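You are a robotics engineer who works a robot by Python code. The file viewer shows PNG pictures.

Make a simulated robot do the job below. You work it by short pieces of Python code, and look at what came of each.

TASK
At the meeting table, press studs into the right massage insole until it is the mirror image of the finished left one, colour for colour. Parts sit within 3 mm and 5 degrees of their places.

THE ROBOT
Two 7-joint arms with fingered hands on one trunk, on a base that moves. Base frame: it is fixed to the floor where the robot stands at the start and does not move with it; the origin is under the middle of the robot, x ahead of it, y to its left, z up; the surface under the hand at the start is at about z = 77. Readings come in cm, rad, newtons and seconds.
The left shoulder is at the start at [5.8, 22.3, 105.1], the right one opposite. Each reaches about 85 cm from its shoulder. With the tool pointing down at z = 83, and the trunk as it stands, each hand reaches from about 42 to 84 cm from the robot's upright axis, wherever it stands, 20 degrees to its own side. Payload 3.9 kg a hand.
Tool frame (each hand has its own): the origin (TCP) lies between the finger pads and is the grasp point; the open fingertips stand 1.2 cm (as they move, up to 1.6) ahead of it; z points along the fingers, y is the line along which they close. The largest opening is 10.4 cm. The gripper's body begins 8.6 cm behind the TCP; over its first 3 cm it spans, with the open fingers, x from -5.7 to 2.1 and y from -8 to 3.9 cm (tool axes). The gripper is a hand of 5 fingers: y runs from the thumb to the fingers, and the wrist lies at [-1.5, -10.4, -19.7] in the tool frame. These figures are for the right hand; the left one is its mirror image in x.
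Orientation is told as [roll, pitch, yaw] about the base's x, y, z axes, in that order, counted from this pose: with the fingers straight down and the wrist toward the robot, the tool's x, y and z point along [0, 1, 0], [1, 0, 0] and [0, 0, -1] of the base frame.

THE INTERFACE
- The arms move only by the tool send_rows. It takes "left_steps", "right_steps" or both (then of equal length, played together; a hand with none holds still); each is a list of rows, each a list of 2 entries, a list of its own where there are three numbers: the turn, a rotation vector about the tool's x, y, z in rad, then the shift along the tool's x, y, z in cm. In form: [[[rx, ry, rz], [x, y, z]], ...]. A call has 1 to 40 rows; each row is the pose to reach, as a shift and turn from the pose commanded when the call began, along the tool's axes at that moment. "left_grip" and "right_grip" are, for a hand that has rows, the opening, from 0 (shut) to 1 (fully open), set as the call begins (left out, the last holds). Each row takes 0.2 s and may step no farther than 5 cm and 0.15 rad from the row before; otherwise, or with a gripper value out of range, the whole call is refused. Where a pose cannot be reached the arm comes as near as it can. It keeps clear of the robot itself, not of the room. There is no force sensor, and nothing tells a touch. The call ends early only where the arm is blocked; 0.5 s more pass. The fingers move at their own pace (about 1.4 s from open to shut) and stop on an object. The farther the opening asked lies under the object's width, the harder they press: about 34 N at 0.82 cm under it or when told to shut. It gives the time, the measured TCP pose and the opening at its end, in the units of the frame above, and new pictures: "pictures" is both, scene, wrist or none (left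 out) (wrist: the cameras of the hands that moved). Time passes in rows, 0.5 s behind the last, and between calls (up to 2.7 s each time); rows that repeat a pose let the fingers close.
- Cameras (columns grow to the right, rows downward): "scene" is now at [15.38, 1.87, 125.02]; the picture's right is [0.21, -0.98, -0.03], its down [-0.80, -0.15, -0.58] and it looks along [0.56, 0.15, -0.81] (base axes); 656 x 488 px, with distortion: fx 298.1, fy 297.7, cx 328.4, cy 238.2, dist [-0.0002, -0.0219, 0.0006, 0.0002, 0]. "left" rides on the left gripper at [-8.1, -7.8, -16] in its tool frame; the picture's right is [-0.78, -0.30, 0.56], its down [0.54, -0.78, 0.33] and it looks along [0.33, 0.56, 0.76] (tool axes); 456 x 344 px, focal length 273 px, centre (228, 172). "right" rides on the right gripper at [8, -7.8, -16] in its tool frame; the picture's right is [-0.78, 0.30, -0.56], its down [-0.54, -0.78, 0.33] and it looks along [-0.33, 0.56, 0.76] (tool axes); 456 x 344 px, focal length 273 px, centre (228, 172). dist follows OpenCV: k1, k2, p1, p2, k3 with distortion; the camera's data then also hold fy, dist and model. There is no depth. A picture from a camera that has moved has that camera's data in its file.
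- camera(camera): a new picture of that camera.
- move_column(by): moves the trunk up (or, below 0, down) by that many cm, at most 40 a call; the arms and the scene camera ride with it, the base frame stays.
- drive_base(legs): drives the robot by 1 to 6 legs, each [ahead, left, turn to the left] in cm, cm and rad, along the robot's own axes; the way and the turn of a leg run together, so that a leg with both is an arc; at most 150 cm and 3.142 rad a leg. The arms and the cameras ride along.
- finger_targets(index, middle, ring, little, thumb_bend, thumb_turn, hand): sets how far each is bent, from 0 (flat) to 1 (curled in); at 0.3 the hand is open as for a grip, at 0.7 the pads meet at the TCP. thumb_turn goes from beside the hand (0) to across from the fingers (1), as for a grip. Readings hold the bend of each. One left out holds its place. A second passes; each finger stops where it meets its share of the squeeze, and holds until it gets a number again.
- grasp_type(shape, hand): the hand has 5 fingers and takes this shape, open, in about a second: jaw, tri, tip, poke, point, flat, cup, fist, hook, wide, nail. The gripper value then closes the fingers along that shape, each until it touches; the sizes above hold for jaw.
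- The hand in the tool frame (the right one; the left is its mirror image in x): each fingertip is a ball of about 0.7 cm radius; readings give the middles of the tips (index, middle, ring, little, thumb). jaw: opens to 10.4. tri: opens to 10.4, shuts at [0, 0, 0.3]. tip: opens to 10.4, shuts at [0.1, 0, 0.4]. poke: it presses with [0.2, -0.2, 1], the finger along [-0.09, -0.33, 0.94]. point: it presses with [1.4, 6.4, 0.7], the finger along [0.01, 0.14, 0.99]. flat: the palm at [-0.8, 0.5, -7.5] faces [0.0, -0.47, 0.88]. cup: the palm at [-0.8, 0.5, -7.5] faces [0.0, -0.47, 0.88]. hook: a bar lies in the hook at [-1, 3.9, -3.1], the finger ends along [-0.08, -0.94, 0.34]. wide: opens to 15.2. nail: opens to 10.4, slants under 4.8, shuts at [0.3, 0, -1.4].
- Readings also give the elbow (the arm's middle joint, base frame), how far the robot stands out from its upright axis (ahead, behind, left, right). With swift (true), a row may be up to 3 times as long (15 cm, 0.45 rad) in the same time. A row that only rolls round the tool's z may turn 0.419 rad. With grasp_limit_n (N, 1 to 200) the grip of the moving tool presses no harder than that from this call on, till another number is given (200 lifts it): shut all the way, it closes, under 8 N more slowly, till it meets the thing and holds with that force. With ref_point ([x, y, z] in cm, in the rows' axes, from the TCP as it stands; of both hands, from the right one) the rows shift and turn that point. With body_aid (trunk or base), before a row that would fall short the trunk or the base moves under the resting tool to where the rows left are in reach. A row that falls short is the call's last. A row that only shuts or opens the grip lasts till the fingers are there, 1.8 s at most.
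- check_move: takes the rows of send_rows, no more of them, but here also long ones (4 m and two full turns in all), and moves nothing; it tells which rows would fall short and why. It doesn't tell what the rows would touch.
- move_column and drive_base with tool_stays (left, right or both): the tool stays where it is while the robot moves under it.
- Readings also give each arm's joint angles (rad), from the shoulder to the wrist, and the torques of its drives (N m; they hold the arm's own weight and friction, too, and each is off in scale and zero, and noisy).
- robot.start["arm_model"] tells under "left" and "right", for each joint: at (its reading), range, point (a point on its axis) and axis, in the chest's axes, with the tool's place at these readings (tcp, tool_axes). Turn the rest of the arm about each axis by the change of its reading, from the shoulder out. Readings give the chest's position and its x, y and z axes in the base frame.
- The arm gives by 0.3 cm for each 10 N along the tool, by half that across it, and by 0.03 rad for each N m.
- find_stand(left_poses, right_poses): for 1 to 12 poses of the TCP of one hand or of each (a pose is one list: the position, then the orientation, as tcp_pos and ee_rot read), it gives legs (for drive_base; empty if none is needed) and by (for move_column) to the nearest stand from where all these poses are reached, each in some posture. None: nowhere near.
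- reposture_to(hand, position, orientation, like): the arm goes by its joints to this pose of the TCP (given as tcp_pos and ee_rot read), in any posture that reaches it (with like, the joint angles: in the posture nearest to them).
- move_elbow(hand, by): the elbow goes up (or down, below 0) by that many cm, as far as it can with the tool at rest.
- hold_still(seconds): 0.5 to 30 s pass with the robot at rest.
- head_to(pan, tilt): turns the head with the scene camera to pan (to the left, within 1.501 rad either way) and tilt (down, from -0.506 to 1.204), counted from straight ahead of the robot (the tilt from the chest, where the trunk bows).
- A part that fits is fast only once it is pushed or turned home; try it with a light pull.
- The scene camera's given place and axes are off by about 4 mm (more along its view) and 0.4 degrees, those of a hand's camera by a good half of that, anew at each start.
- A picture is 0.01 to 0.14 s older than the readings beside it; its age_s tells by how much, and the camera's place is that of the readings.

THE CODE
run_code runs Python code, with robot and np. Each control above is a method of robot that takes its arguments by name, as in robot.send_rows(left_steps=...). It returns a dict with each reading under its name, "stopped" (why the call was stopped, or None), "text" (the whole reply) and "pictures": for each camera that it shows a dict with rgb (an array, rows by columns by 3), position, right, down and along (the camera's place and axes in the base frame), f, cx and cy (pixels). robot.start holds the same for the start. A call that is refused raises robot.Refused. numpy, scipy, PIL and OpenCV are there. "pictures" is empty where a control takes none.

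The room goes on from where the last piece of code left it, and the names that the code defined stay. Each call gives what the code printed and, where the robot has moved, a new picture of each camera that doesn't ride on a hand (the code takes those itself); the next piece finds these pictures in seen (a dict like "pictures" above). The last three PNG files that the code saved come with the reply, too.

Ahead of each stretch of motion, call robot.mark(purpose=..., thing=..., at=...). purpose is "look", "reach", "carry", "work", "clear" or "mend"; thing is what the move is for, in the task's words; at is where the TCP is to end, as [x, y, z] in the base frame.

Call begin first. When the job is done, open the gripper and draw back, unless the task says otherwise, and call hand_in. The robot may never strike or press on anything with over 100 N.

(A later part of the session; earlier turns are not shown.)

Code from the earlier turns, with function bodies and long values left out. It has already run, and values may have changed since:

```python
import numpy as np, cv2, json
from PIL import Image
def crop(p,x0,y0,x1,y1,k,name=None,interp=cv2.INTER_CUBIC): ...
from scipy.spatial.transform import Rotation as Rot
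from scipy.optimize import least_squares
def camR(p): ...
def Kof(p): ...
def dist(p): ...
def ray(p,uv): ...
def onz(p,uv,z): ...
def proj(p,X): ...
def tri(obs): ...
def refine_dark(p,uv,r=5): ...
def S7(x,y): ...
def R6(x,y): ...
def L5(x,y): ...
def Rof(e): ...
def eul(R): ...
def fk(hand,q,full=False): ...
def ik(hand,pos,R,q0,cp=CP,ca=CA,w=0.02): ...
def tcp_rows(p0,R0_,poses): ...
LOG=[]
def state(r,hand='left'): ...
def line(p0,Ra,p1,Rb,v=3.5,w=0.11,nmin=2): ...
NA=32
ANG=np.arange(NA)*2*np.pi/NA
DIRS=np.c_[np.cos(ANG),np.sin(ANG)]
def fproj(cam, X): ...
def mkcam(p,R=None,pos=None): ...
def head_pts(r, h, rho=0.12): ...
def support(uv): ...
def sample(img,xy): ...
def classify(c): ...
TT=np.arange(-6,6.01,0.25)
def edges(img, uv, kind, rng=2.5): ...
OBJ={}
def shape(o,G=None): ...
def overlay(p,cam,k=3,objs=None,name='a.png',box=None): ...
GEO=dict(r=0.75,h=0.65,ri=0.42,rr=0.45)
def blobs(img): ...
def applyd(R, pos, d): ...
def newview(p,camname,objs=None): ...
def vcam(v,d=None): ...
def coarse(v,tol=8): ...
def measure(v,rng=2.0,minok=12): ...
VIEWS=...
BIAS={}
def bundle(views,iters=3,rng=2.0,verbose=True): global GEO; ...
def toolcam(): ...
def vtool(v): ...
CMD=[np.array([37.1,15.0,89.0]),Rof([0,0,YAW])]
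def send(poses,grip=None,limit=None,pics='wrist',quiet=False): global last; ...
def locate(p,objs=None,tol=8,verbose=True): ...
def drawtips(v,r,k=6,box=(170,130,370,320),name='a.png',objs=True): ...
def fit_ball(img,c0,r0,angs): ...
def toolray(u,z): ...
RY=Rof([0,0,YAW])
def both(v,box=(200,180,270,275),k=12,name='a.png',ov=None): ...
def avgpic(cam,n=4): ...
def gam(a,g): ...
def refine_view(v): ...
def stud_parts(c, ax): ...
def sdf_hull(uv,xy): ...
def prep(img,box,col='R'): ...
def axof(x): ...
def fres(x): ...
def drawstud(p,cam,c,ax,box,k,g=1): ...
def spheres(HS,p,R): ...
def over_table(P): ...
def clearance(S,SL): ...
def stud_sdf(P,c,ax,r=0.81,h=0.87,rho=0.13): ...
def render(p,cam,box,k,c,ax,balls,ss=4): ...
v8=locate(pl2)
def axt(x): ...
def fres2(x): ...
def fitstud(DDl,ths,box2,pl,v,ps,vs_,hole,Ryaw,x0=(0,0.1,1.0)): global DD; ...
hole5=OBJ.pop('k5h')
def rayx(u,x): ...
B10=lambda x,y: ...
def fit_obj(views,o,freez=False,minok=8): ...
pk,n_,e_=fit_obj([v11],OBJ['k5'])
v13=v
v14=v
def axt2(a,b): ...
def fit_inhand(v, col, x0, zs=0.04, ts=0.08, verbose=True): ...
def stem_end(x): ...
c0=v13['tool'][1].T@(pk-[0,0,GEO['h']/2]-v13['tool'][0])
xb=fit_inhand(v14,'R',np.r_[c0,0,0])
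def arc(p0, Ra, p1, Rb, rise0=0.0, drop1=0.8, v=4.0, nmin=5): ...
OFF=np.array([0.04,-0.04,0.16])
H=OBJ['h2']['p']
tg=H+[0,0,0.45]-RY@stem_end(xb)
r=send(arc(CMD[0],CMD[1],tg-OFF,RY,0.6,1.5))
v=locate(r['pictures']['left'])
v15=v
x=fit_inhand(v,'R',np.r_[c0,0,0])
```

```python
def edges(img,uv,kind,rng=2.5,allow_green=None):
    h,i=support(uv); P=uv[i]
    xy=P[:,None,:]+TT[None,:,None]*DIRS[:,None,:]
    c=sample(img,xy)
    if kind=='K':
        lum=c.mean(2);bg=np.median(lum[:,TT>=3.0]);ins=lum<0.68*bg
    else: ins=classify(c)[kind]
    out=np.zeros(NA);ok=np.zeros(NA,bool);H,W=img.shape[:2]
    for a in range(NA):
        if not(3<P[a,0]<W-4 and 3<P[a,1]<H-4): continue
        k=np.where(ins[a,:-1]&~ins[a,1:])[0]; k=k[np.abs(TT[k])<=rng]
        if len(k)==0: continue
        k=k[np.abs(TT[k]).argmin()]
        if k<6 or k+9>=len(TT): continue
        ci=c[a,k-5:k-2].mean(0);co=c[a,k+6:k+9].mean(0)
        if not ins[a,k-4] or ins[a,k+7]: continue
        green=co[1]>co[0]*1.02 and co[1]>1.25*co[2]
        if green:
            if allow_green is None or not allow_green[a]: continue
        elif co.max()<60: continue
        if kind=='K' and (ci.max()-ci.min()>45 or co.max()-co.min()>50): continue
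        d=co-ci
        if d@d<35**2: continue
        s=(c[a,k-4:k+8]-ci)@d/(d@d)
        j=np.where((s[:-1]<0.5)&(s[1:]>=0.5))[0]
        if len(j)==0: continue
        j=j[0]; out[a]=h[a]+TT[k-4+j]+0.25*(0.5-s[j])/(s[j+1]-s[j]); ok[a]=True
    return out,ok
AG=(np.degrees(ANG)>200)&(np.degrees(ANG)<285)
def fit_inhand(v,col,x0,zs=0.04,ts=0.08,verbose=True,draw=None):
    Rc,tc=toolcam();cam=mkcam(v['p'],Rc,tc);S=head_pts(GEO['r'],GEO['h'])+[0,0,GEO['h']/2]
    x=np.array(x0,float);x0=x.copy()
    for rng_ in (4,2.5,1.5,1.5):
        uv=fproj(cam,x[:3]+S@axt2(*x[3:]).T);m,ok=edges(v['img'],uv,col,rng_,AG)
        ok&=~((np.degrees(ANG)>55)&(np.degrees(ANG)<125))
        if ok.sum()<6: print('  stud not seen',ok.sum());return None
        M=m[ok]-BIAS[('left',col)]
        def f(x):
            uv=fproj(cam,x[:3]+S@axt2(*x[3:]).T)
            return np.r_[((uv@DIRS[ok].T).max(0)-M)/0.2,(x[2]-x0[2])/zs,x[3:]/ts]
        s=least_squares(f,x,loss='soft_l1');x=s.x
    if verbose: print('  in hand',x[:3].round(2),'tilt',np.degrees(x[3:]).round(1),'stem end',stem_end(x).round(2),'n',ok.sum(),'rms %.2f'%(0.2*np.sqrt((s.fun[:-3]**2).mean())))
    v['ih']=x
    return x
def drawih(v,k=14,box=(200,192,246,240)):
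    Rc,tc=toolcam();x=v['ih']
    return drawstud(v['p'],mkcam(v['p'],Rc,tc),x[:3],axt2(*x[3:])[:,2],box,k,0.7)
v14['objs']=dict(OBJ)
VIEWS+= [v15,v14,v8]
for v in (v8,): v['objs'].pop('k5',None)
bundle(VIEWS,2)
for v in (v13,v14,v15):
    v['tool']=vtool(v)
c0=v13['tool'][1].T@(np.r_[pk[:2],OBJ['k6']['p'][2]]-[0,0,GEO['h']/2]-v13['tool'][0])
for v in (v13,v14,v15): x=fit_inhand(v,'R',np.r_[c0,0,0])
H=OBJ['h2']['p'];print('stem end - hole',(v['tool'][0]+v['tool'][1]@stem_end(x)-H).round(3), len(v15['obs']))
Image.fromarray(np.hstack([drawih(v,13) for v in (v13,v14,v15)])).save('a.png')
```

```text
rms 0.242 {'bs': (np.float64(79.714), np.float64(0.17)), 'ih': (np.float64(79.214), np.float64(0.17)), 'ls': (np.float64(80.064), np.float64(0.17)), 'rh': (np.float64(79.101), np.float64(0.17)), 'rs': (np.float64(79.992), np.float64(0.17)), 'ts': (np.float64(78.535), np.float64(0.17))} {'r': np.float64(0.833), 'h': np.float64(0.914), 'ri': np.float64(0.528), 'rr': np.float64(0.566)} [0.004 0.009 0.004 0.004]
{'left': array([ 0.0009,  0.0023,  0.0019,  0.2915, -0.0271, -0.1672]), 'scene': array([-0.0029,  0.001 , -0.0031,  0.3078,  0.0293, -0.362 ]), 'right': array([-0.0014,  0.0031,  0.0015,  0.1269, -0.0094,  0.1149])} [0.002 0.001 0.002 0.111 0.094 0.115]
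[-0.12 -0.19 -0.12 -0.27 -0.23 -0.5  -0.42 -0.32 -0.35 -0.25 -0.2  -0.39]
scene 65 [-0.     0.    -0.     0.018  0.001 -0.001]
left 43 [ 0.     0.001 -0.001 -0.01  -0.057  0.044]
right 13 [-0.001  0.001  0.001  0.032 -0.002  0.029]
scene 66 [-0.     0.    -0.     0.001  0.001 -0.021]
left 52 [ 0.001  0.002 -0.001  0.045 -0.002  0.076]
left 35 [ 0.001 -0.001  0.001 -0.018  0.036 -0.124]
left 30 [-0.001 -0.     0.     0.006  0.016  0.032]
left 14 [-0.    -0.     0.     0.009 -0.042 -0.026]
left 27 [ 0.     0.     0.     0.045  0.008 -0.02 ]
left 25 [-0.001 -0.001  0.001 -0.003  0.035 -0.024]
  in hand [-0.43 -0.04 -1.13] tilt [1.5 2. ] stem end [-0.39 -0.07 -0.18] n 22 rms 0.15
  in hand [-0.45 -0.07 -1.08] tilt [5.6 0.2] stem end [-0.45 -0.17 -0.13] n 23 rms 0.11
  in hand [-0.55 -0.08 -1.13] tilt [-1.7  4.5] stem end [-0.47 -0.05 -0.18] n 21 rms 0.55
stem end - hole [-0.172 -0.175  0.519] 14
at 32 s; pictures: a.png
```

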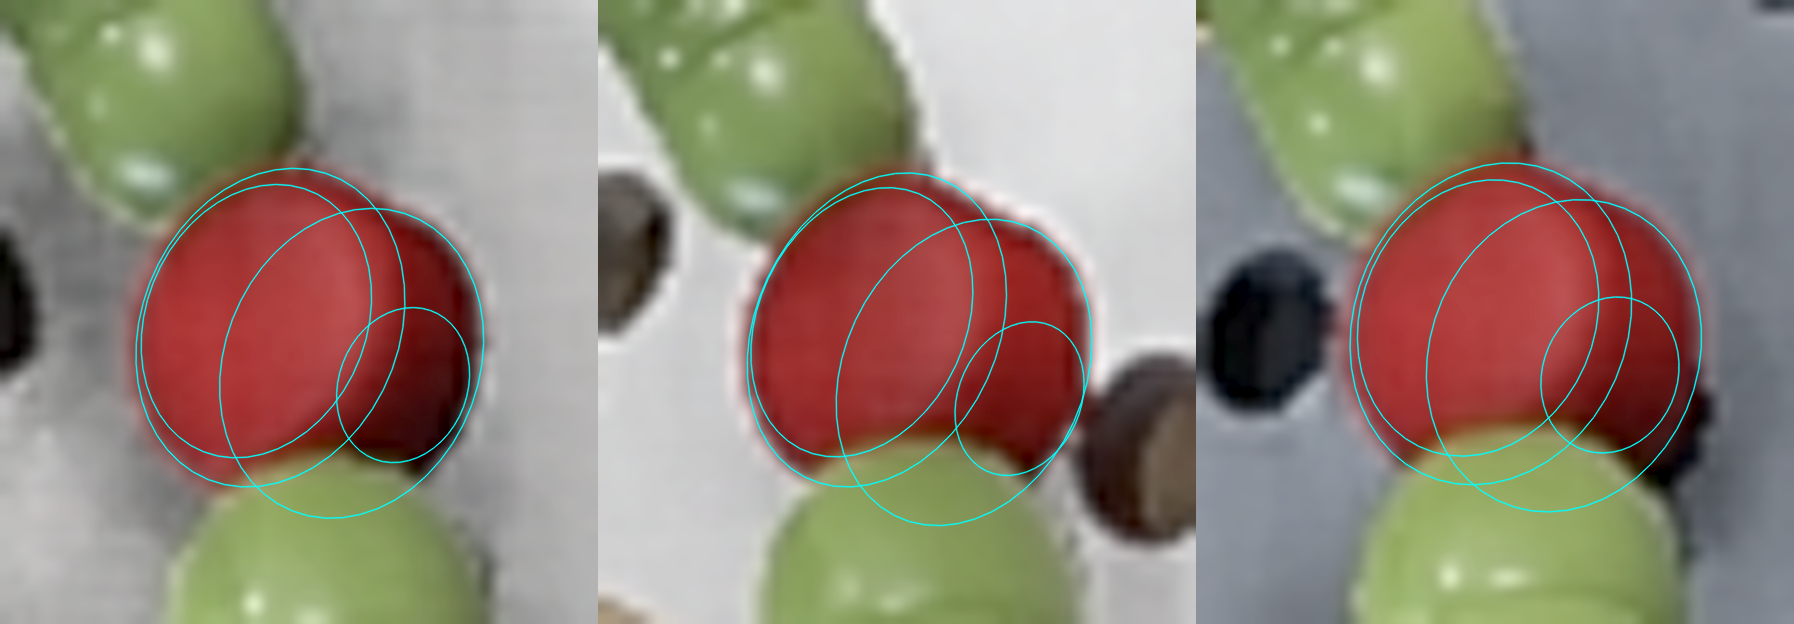

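```python
def fit_inhand(v,col,x0,zs=0.03,ts=0.045,verbose=True):
    Rc,tc=toolcam();cam=mkcam(v['p'],Rc,tc);S=head_pts(GEO['r'],GEO['h'])+[0,0,GEO['h']/2]
    x=np.array(x0,float);x0=x.copy();wc=vcam(v)
    hs_=[fproj(wc,o['p']+shape(o)) for o in v['objs'].values() if o['kind']=='K' and np.linalg.norm(o['p'][:2]-v['tool'][0][:2])<5]
    for rng_ in (4,2.5,1.5,1.5):
        uv=fproj(cam,x[:3]+S@axt2(*x[3:]).T);m,ok=edges(v['img'],uv,col,rng_,AG)
        ok&=~((np.degrees(ANG)>55)&(np.degrees(ANG)<125))
        Pq=uv[support(uv)[1]]
        for h_ in hs_: ok&=(sdf_hull(h_,Pq+DIRS*1.0)>1.0)&(sdf_hull(h_,Pq+DIRS*2.0)>0.5)
        if ok.sum()<6: print('  stud not seen',ok.sum());return None
        M=m[ok]-BIAS[('left',col)]
        def f(y):
            uv=fproj(cam,y[:3]+S@axt2(*y[3:5]).T)
            return np.r_[((uv@DIRS[ok].T).max(0)+y[5]-M)/0.25,(y[2]-x0[2])/zs,(y[3:5]-x0[3:5])/ts,y[5]/0.15]
        s=least_squares(f,np.r_[x,0],loss='soft_l1');x=s.x[:5]
    if verbose: print('  in hand',x[:3].round(2),'tilt',np.degrees(x[3:]).round(1),'stem end',stem_end(x).round(2),'n',ok.sum(),'rms %.2f b %.2f'%(0.25*np.sqrt((s.fun[:-4]**2).mean()),s.x[5]))
    v['ih']=x
    return x
c0[2]=-1.10
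for v in (v13,v14,v15): x=fit_inhand(v,'R',np.r_[c0,0,0])
e=v['tool'][0]+v['tool'][1]@stem_end(x)-H;print(e.round(3))
p0=CMD[0].copy();d=np.r_[-e[:2],0]
r=send([(p0+d*0.8+[0,0,-0.1],RY),(p0+d+[0,0,-0.3],RY),(p0+d+[0,0,-e[2]+0.08],RY)])
v=locate(r['pictures']['left']);v16=v
x=fit_inhand(v,'R',np.r_[c0,0,0])
print('stem end - hole',(v['tool'][0]+v['tool'][1]@stem_end(x)-H).round(3),r['left_joint torques'])
both(v,box=(185,175,255,255),k=13,ov={'h':OBJ['h2']})
```

```text
in hand [-0.41 -0.02 -1.1 ] tilt [1.6 1.4] stem end [-0.38 -0.05 -0.15] n 23 rms 0.15 b 0.06
  in hand [-0.46 -0.09 -1.1 ] tilt [2.7 1.4] stem end [-0.44 -0.13 -0.14] n 21 rms 0.13 b -0.06
  in hand [-0.52 -0.06 -1.1 ] tilt [-2.4  0.2] stem end [-0.52 -0.02 -0.14] n 18 rms 0.15 b -0.01
[-0.188 -0.228  0.486]
t 33.4 stop None cmd [52.62 24.47 78.99] read [52.62, 24.48, 79.02] [-0.002, 0.003, -0.899] w 1.19 tips [-0.45, 1.13, -1.39] [-0.35, -1.42, -1.51] [0.74, 0.98, 0.99, 1.0, 0.5, 1.0]
  vis n 15 rms 0.21 tool [52.7  24.44 79.13] [-0.001  0.    -0.9  ] vis-cmd [ 0.09 -0.03  0.14] vis-read [ 0.08 -0.04  0.11]
  in hand [-0.52 -0.06 -1.1 ] tilt [-1.8  0.1] stem end [-0.52 -0.03 -0.14] n 14 rms 0.17 b -0.00
stem end - hole [0.206 0.1   0.062] [16.25, 1.03, 7.32, 0.67, 0.48, 0.49, -0.12]
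at 33 s; pictures: scene, a.png
```

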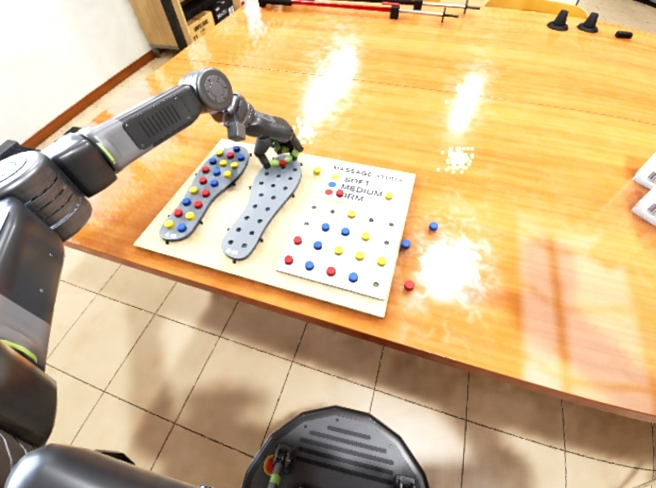

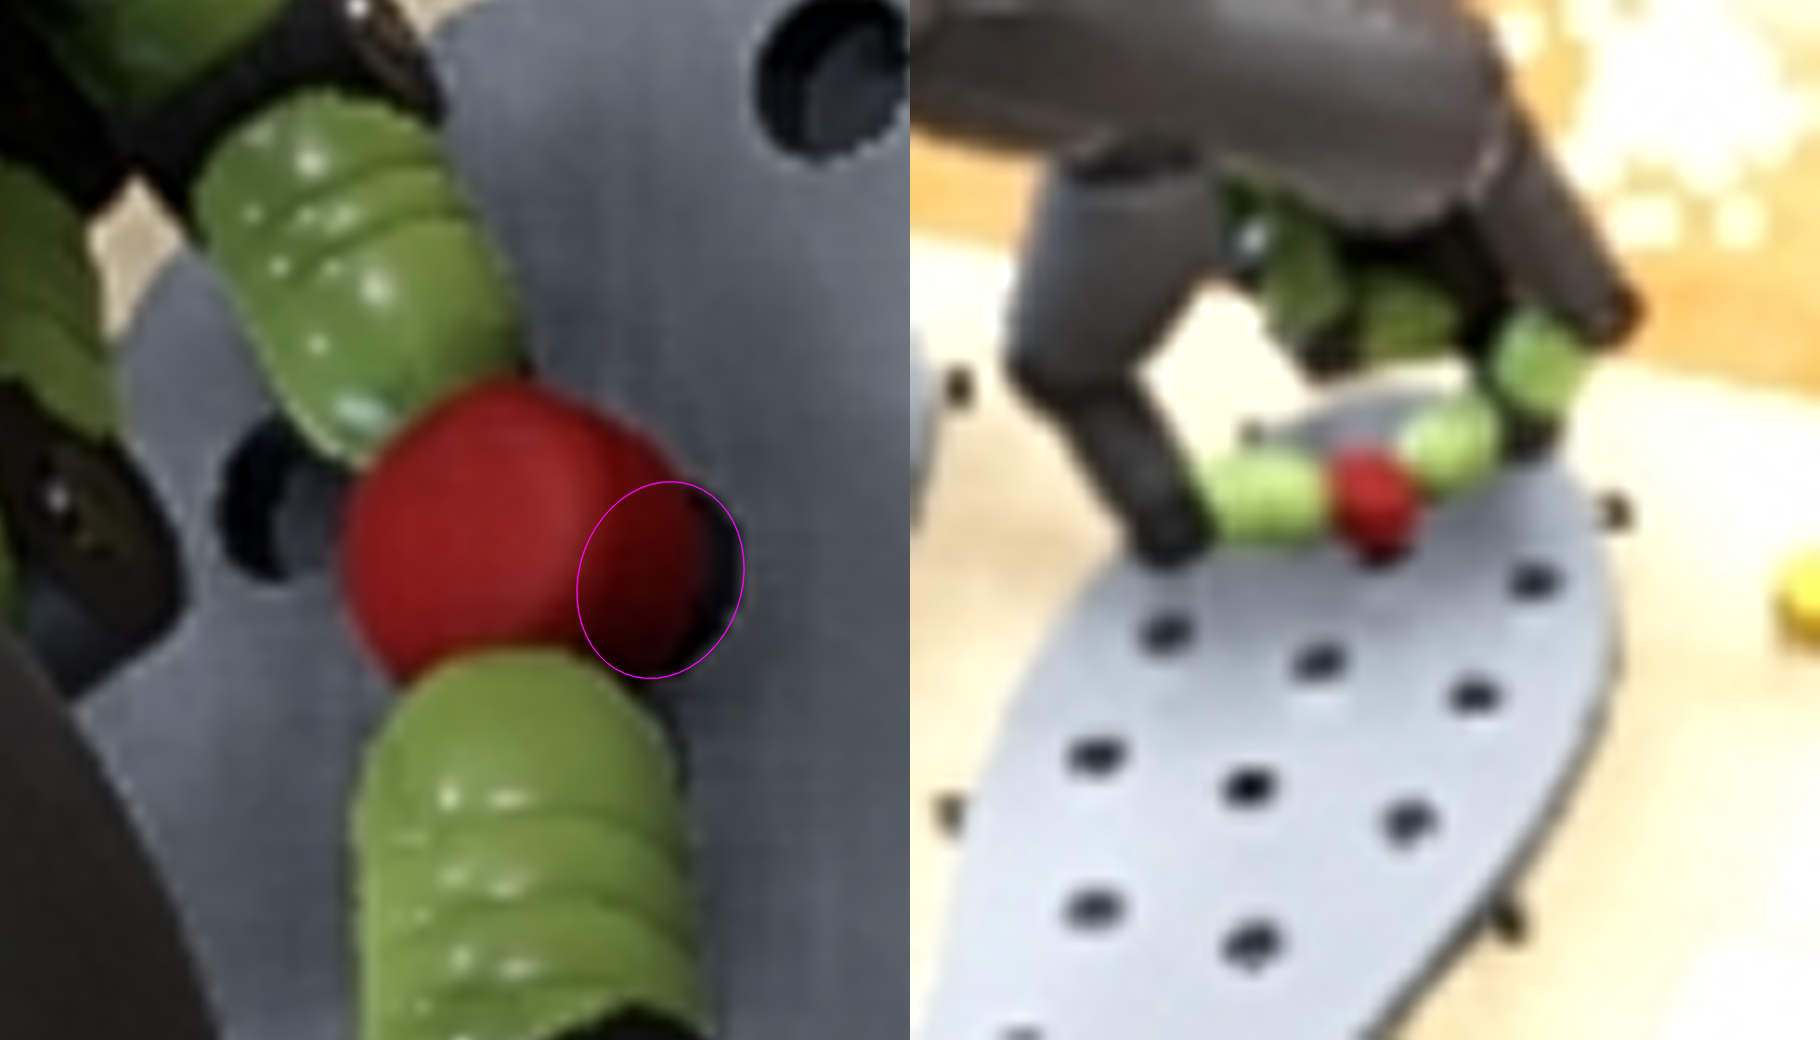

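```python
def look(objs=None,verbose=True):
    r_=robot.camera(camera='left');return locate(r_['pictures']['left'],objs,verbose=verbose)
v=look();x=fit_inhand(v,'R',np.r_[c0,0,0])
print('stem end - hole',(v['tool'][0]+v['tool'][1]@stem_end(x)-H).round(3),v['p']['position'],v16['p']['position'],v15['p']['age_s'],v16['p']['age_s'])
for c_,R_,r_ in LOG: print(r_['time_s'],(np.array(r_['left_tcp_pos'])-c_).round(2),r_['left_joint angles'],r_['chest position'])
```

```text
vis n 15 rms 0.22 tool [52.7  24.44 79.13] [-0.001  0.    -0.9  ] vis-cmd [ 0.09 -0.03  0.14] vis-read [ 0.08 -0.04  0.11]
  in hand [-0.52 -0.06 -1.1 ] tilt [-1.3 -0.2] stem end [-0.53 -0.04 -0.14] n 12 rms 0.18 b 0.00
stem end - hole [0.195 0.107 0.063] [41.57 25.54 95.2 ] [41.57 25.54 95.2 ] 0.04 0.039
14.1 [0.05 0.   0.04] [1.602, 0.96, -1.492, 1.946, 1.426, -0.925, 0.106] [-10.82, -0.06, 105.8]
15.5 [-0.    0.04  0.15] [1.553, 0.953, -1.506, 1.934, 1.381, -0.881, 0.105] [-10.87, -0.07, 105.81]
16.4 [ 0.02 -0.01  0.19] [1.555, 0.953, -1.506, 1.936, 1.381, -0.885, 0.106] [-10.85, -0.05, 105.8]
17.7 [-0.12 -0.12 -0.01] [1.588, 0.958, -1.48, 1.946, 1.419, -0.929, 0.106] [-10.83, -0.06, 105.8]
19.5 [ 0.01 -0.04  0.03] [1.408, 1.026, -1.37, 1.812, 1.937, -0.761, -0.728] [-10.84, -0.04, 105.82]
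20.4 [0.03 0.1  0.19] [1.393, 1.035, -1.372, 1.822, 1.93, -0.747, -0.733] [-10.86, -0.03, 105.83]
22.0 [-0.01  0.05  0.1 ] [1.391, 1.033, -1.372, 1.824, 1.927, -0.747, -0.73] [-10.85, -0.05, 105.82]
23.9 [-0.06 -0.18  0.12] [1.604, 0.956, -1.496, 1.948, 1.417, -0.925, 0.115] [-10.83, -0.06, 105.82]
26.8 [-0.07 -0.13  0.13] [1.604, 0.958, -1.496, 1.948, 1.419, -0.923, 0.112] [-10.83, -0.06, 105.82]
28.3 [0.06 0.07 0.25] [1.539, 0.949, -1.548, 1.913, 1.358, -0.836, 0.094] [-10.9, -0.08, 105.91]
29.1 [0.1  0.05 0.31] [1.538, 0.949, -1.546, 1.911, 1.358, -0.833, 0.094] [-10.93, -0.1, 105.91]
30.2 [-0.22 -0.07  0.03] [1.574, 0.958, -1.52, 1.932, 1.393, -0.883, 0.099] [-10.9, -0.09, 105.91]
32.3 [-0.13  0.01  0.09] [1.543, 0.744, -1.403, 1.14, 1.785, -0.991, -0.625] [-10.77, -0.01, 105.65]
33.4 [0.   0.01 0.03] [1.534, 0.733, -1.396, 1.11, 1.791, -0.993, -0.649] [-10.76, -0.01, 105.65]
at 33 s; pictures: none, as the robot has not moved
```

```python
e=v['tool'][0]+v['tool'][1]@stem_end(x)-H
p0=CMD[0].copy();d=np.r_[-e[:2],0]
r=send([(p0+d,RY)])
va=locate(r['pictures']['left'])
v=look();x=fit_inhand(v,'R',np.r_[c0,0,0])
e=v['tool'][0]+v['tool'][1]@stem_end(x)-H
print('stem end - hole',e.round(3),r['left_joint torques'])
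```

```text
t 34.0 stop None cmd [52.42 24.37 78.99] read [52.4, 24.42, 78.98] [0.0, -0.002, -0.9] w 1.19 tips [-0.45, 1.13, -1.39] [-0.35, -1.42, -1.51] [0.74, 0.98, 0.99, 1.0, 0.5, 1.0]
  vis n 14 rms 0.22 tool [52.5  24.3  79.11] [ 0.    -0.001 -0.901] vis-cmd [ 0.07 -0.06  0.12] vis-read [ 0.1  -0.12  0.13]
  vis n 14 rms 0.22 tool [52.5  24.3  79.11] [ 0.    -0.001 -0.901] vis-cmd [ 0.07 -0.07  0.12] vis-read [ 0.1  -0.12  0.13]
  in hand [-0.53 -0.06 -1.1 ] tilt [1.7 1.7] stem end [-0.5  -0.09 -0.15] n 18 rms 0.40 b 0.07
stem end - hole [-0.023  0.023  0.047] [16.37, 1.84, 7.26, 0.88, 0.41, 0.62, -0.04]
at 34 s; pictures: scene
```

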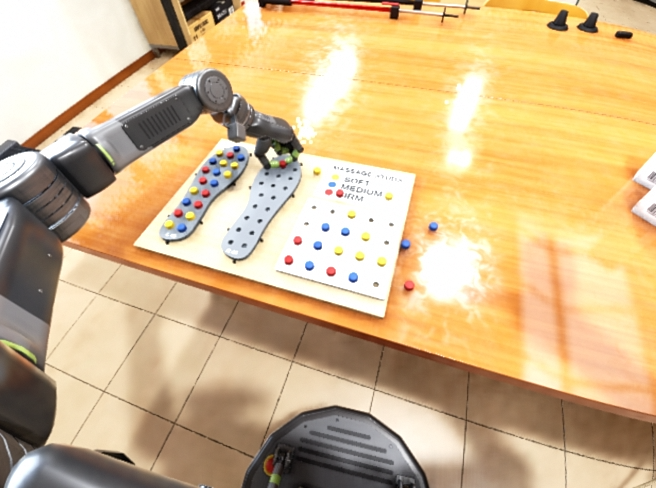

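```python
robot.mark(purpose='work',thing='red stud, pressed into the right insole',at=(CMD[0]-[0,0,0.55]).round(1).tolist())
p0=CMD[0].copy()
r=send([(p0-[0,0,z],RY) for z in (0.2,0.45,0.68)])
v=look();v17=v;x=fit_inhand(v,'R',np.r_[c0,0,0])
e=v['tool'][0]+v['tool'][1]@stem_end(x)-H
print('stem end - hole',e.round(3),r['left_joint torques'])
seat=dict(kind='R',grp='ps',p=np.r_[H[:2],OBJ['l0']['p'][2]])
print(fit_obj([v],seat,True),seat['p'])
both(v,box=(185,175,255,255),k=13,ov={'h':seat})
```

```text
t 34.8 stop None cmd [52.42 24.37 78.31] read [52.46, 24.4, 78.47] [-0.001, -0.002, -0.898] w 1.23 tips [-0.45, 1.13, -1.39] [-0.35, -1.42, -1.51] [0.74, 0.98, 0.99, 1.0, 0.5, 1.0]
  vis n 14 rms 0.24 tool [52.48 24.29 78.5 ] [-0.002 -0.002 -0.901] vis-cmd [ 0.06 -0.08  0.19] vis-read [ 0.02 -0.11  0.03]
  in hand [-0.51 -0.05 -1.1 ] tilt [-2.3  0.5] stem end [-0.5  -0.01 -0.15] n 21 rms 0.25 b 0.07
stem end - hole [ 0.008 -0.052 -0.565] [14.49, 0.77, 6.16, 0.33, 0.26, 0.45, -0.15]
(array([51.95308496, 24.03338078, 80.18780945]), 18, np.float64(0.1972446678926066)) [52.07227128 24.03843284 80.06422897]
at 35 s; pictures: scene, a.png
```

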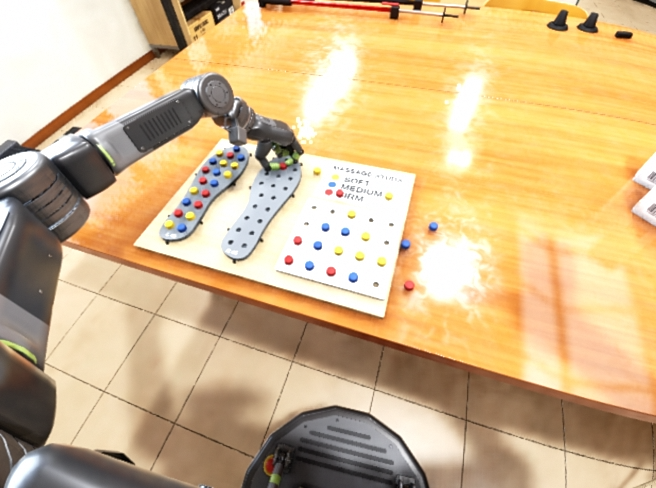

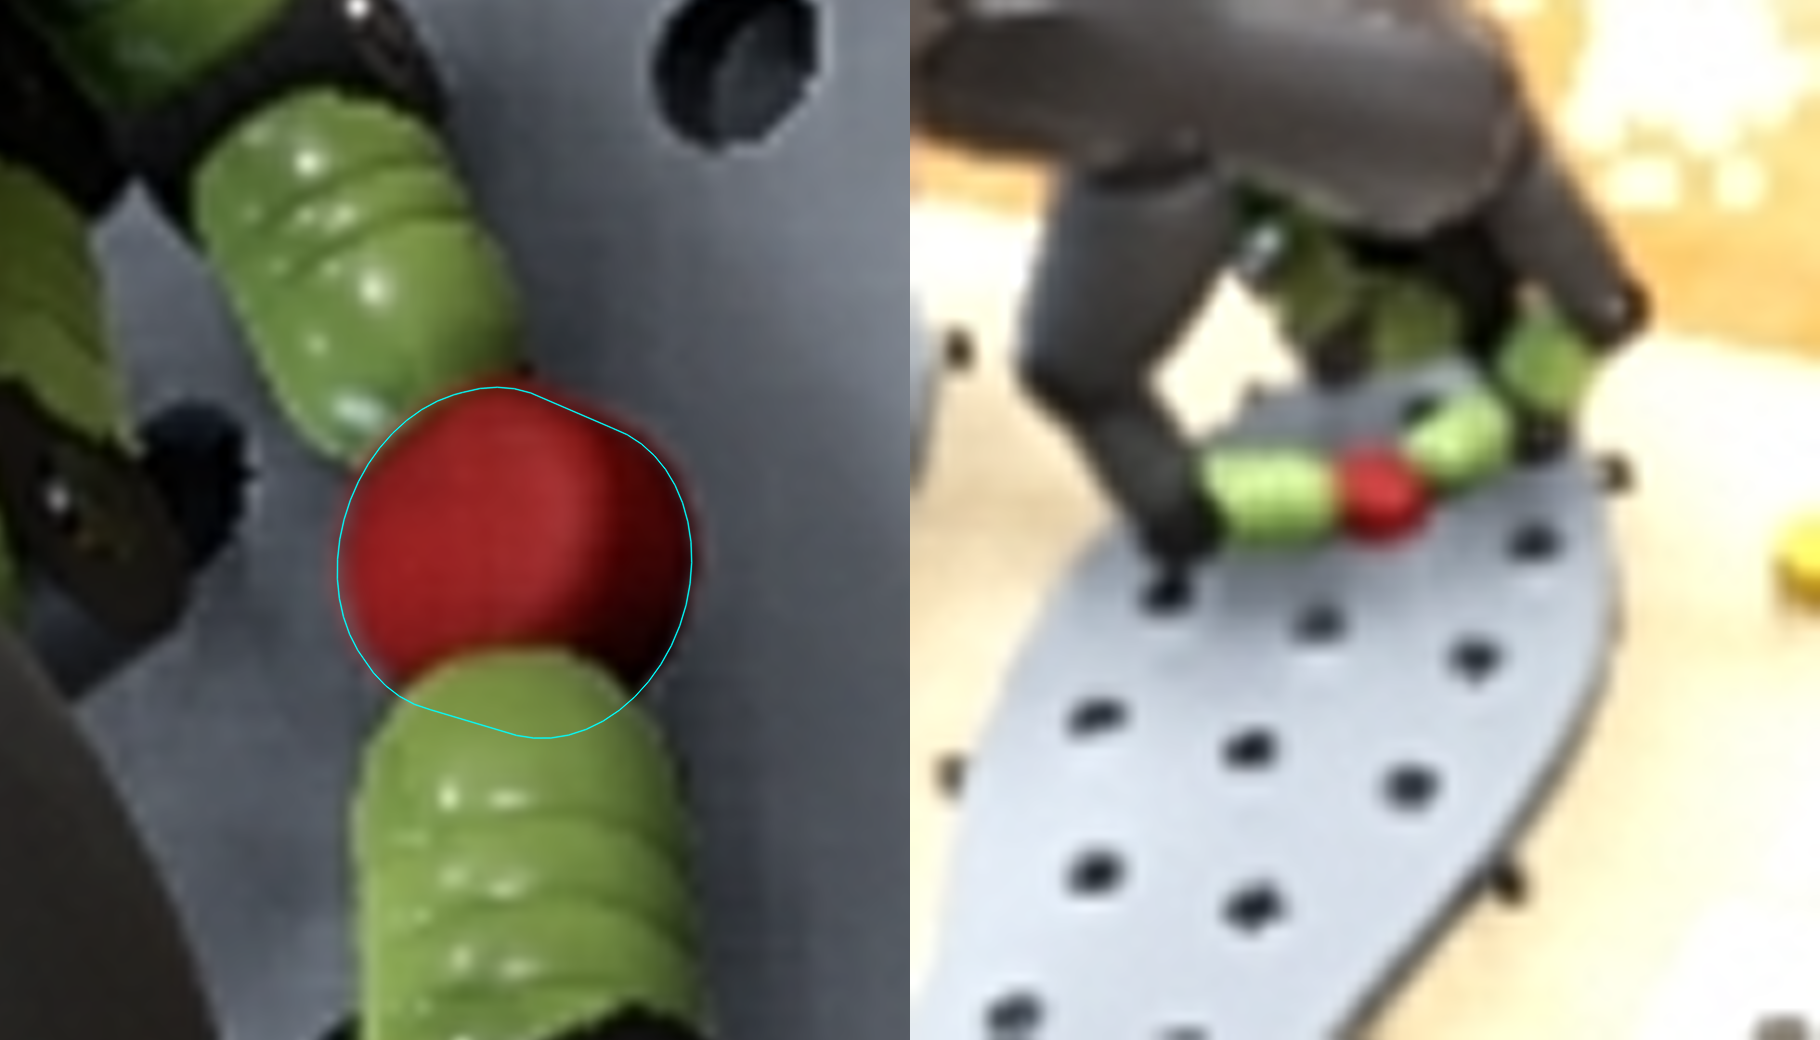

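```python
p0=CMD[0].copy()
r=send([(p0-[0,0,z],RY) for z in (0.15,0.3)])
v=look();x=fit_inhand(v,'R',np.r_[c0,0,0]);print(r['left_joint torques'],fit_obj([v],seat,False),seat['p']);va=v
r=send([(p0+[0,0,z],RY) for z in (0.1,0.35)])
v=look();x=fit_inhand(v,'R',np.r_[c0,0,0]);print(r['left_joint torques'],fit_obj([v],seat,False),seat['p'])
Image.fromarray(np.hstack([overlay(w['p'],vcam(w),13,objs={'h':seat},name=None,box=(185,175,255,255)) for w in (va,v)])).save('a.png')
```

```text
t 35.6 stop None cmd [52.42 24.37 78.01] read [52.43, 24.37, 78.41] [-0.001, -0.005, -0.898] w 1.18 tips [-0.45, 1.13, -1.39] [-0.35, -1.42, -1.51] [0.74, 0.99, 1.0, 1.0, 0.5, 1.0]
  vis n 14 rms 0.24 tool [52.58 24.26 78.49] [-0.001 -0.006 -0.9  ] vis-cmd [ 0.16 -0.11  0.48] vis-read [ 0.15 -0.11  0.08]
  in hand [-0.52 -0.06 -1.1 ] tilt [-1.5  0.4] stem end [-0.51 -0.03 -0.15] n 23 rms 0.23 b 0.12
[12.92, 1.81, 4.43, 0.77, -0.01, -0.06, -0.05] (array([52.11805493, 23.99458077, 80.06422897]), 19, np.float64(0.2105334183336684)) [52.07227128 24.03843284 80.06422897]
t 36.6 stop None cmd [52.42 24.37 78.66] read [52.25, 24.21, 78.54] [0.0, 0.002, -0.901] w 1.15 tips [-0.28, 1.28, -1.39] [-0.35, -1.42, -1.51] [0.74, 0.99, 1.0, 1.0, 0.5, 1.0]
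  vis n 14 rms 0.28 tool [52.45 24.27 78.68] [-0.002  0.002 -0.903] vis-cmd [ 0.03 -0.1   0.02] vis-read [0.2  0.06 0.14]
  in hand [-0.52 -0.08 -1.1 ] tilt [-2.6  0.2] stem end [-0.51 -0.04 -0.15] n 20 rms 0.22 b 0.04
[17.13, 1.64, 7.31, 0.89, 0.4, 0.59, -0.08] (array([52.13250997, 23.99216791, 80.06422897]), 18, np.float64(0.2771458959668562)) [52.07227128 24.03843284 80.06422897]
at 37 s; pictures: scene, a.png
```

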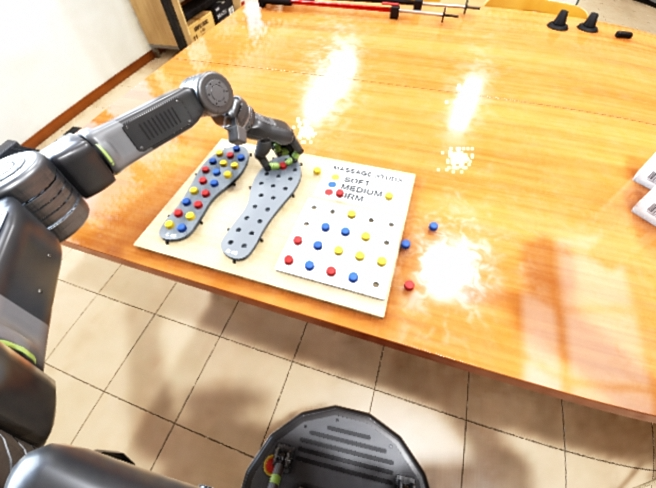

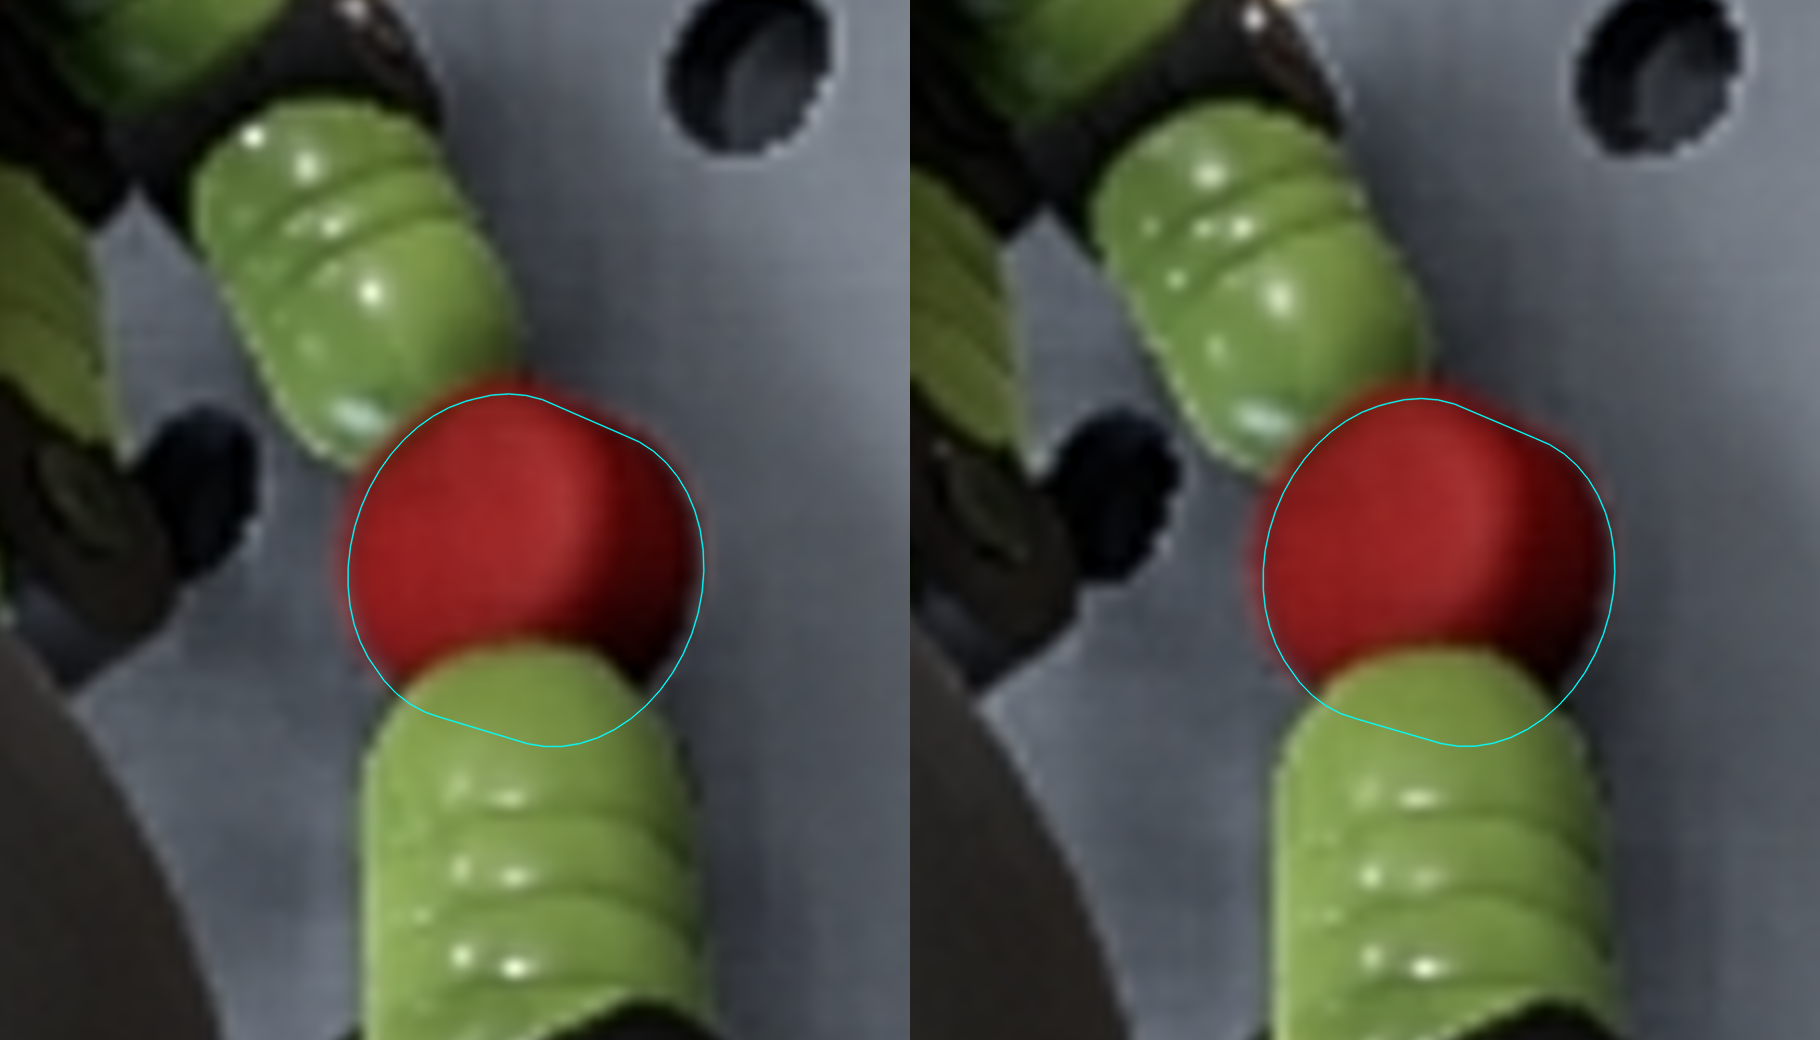

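```python
r=send([(CMD[0]+[0,0,0.25],RY)])
v=look();x=fit_inhand(v,'R',np.r_[c0,0,0]);print(r['left_joint torques'],fit_obj([v],seat,False),seat['p'])
both(v,box=(185,175,255,255),k=13,ov={'h':seat})
```

```text
t 37.2 stop None cmd [52.42 24.37 78.91] read [52.21, 24.41, 78.84] [0.0, 0.001, -0.901] w 1.16 tips [-0.28, 1.28, -1.39] [-0.35, -1.42, -1.51] [0.74, 0.97, 0.99, 1.0, 0.5, 1.0]
  vis n 14 rms 0.30 tool [52.45 24.32 78.9 ] [-0.001  0.003 -0.903] vis-cmd [ 0.03 -0.05 -0.01] vis-read [ 0.24 -0.09  0.06]
  in hand [-0.52 -0.08 -1.1 ] tilt [-1.  1.] stem end [-0.5  -0.06 -0.14] n 17 rms 0.19 b 0.04
[17.04, 1.73, 7.31, 0.77, 0.4, 0.5, -0.03] (array([52.31079208, 24.00722909, 80.06422897]), 16, np.float64(0.38775966786146515)) [52.07227128 24.03843284 80.06422897]
at 37 s; pictures: scene, a.png
```

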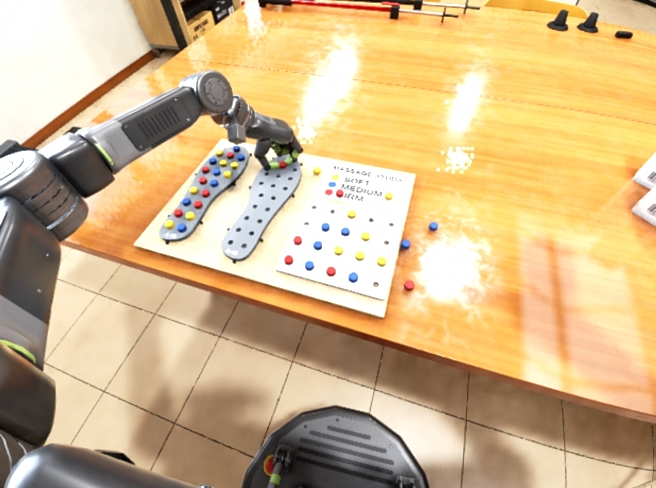

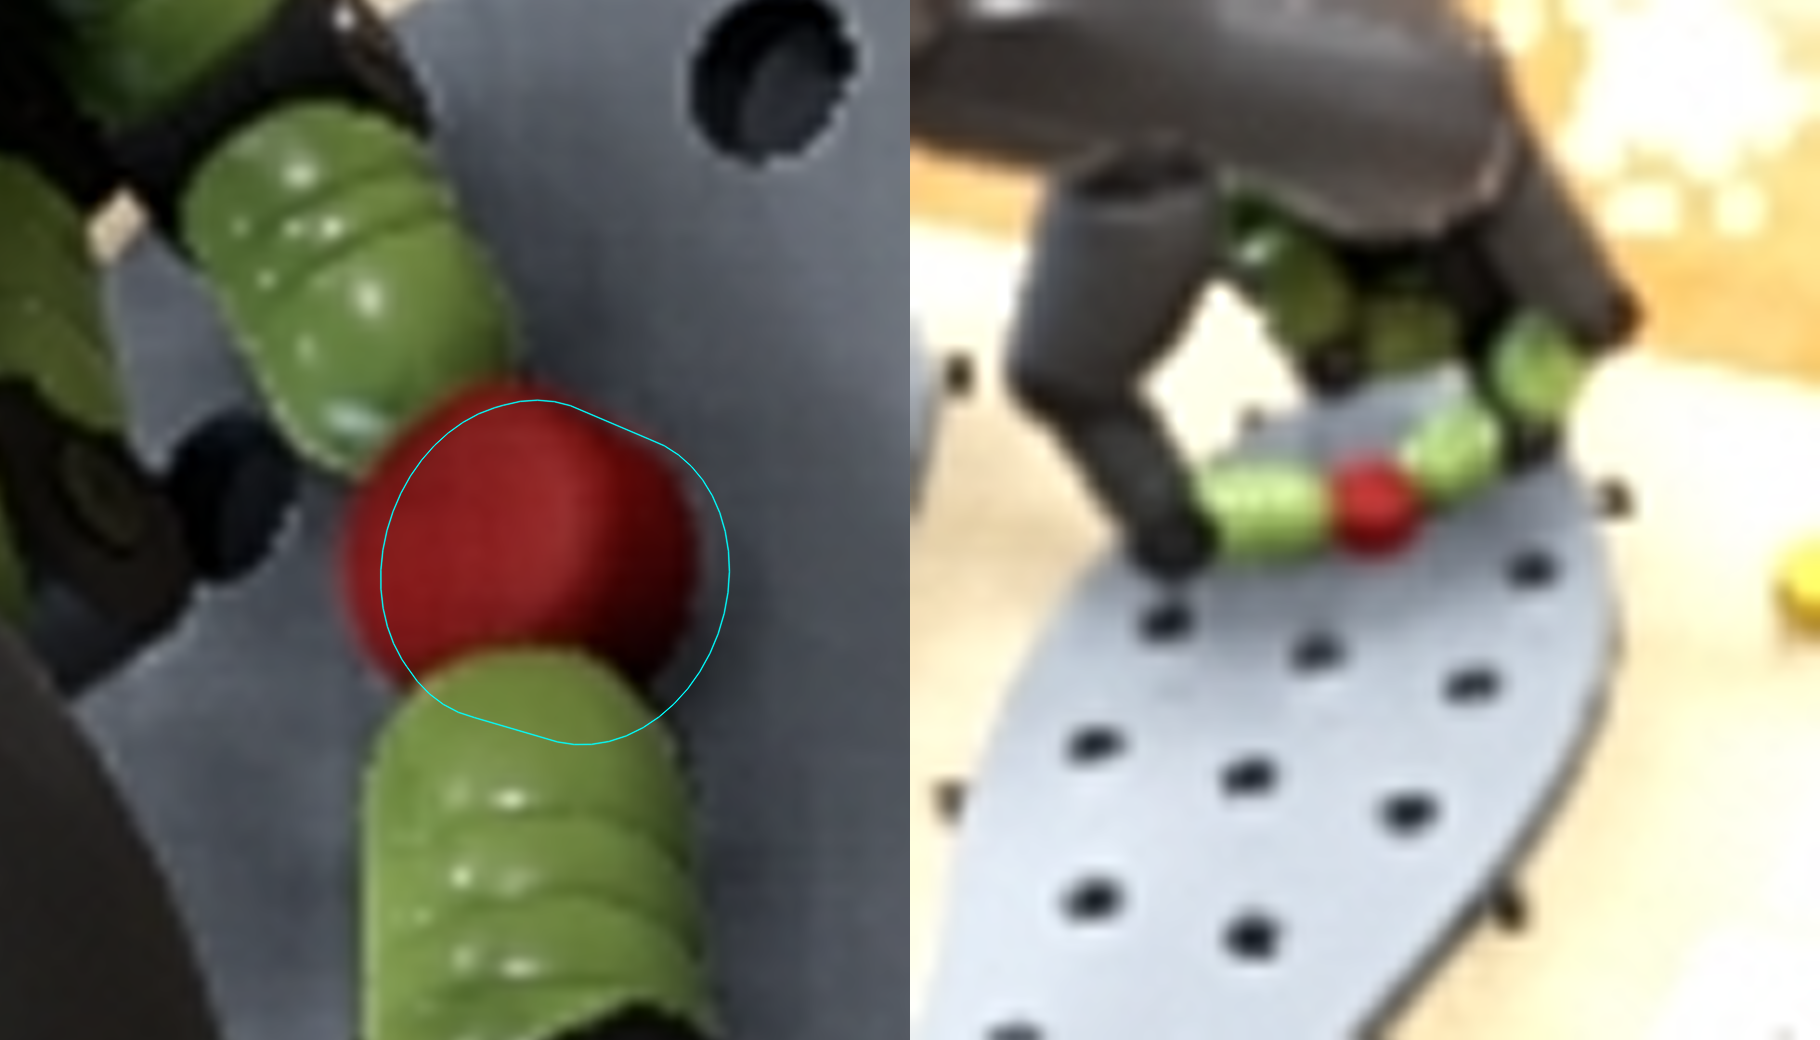

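```python
pI=np.array([52.42,24.37,78.36])
r=send([(pI+[0,0,0.25],RY),(pI,RY)],quiet=True)
r=send([(pI+[0,0,0.05],RY)],grip=0.22)
va=look();print(fit_obj([va],seat,False),seat['p'])
r=send([(pI+[0,0,z],RY) for z in (0.5,1.1,1.35)],quiet=True)
vb=look();print(fit_obj([vb],seat,False),seat['p'])
sb=avgpic('scene',2)
Image.fromarray(np.hstack([overlay(w['p'],vcam(w),13,objs={'h':seat},name=None,box=(185,175,255,255)) for w in (va,vb)])).save('a.png')
```

```text
t 39.6 stop None cmd [52.42 24.37 78.41] read [52.39, 24.27, 78.42] [0.0, 0.002, -0.901] w 2.27 tips [-0.35, 1.59, -1.48] [-0.2, -1.76, -1.57] [0.73, 0.96, 0.97, 0.99, 0.5, 1.0]
  vis n 14 rms 0.31 tool [52.5  24.31 78.44] [-0.001  0.002 -0.904] vis-cmd [ 0.08 -0.06  0.03] vis-read [0.11 0.04 0.02]
(array([52.05148393, 24.04101503, 80.06422897]), 21, np.float64(0.20719681826741607)) [52.07227128 24.03843284 80.06422897]
  vis n 14 rms 0.30 tool [52.57 24.24 79.7 ] [-0.001  0.002 -0.904] vis-cmd [ 0.15 -0.13 -0.01] vis-read [ 0.18 -0.14  0.09]
(array([52.12370308, 23.95196135, 80.06422897]), 30, np.float64(0.21209392073964076)) [52.07227128 24.03843284 80.06422897]
at 41 s; pictures: scene, a.png
```

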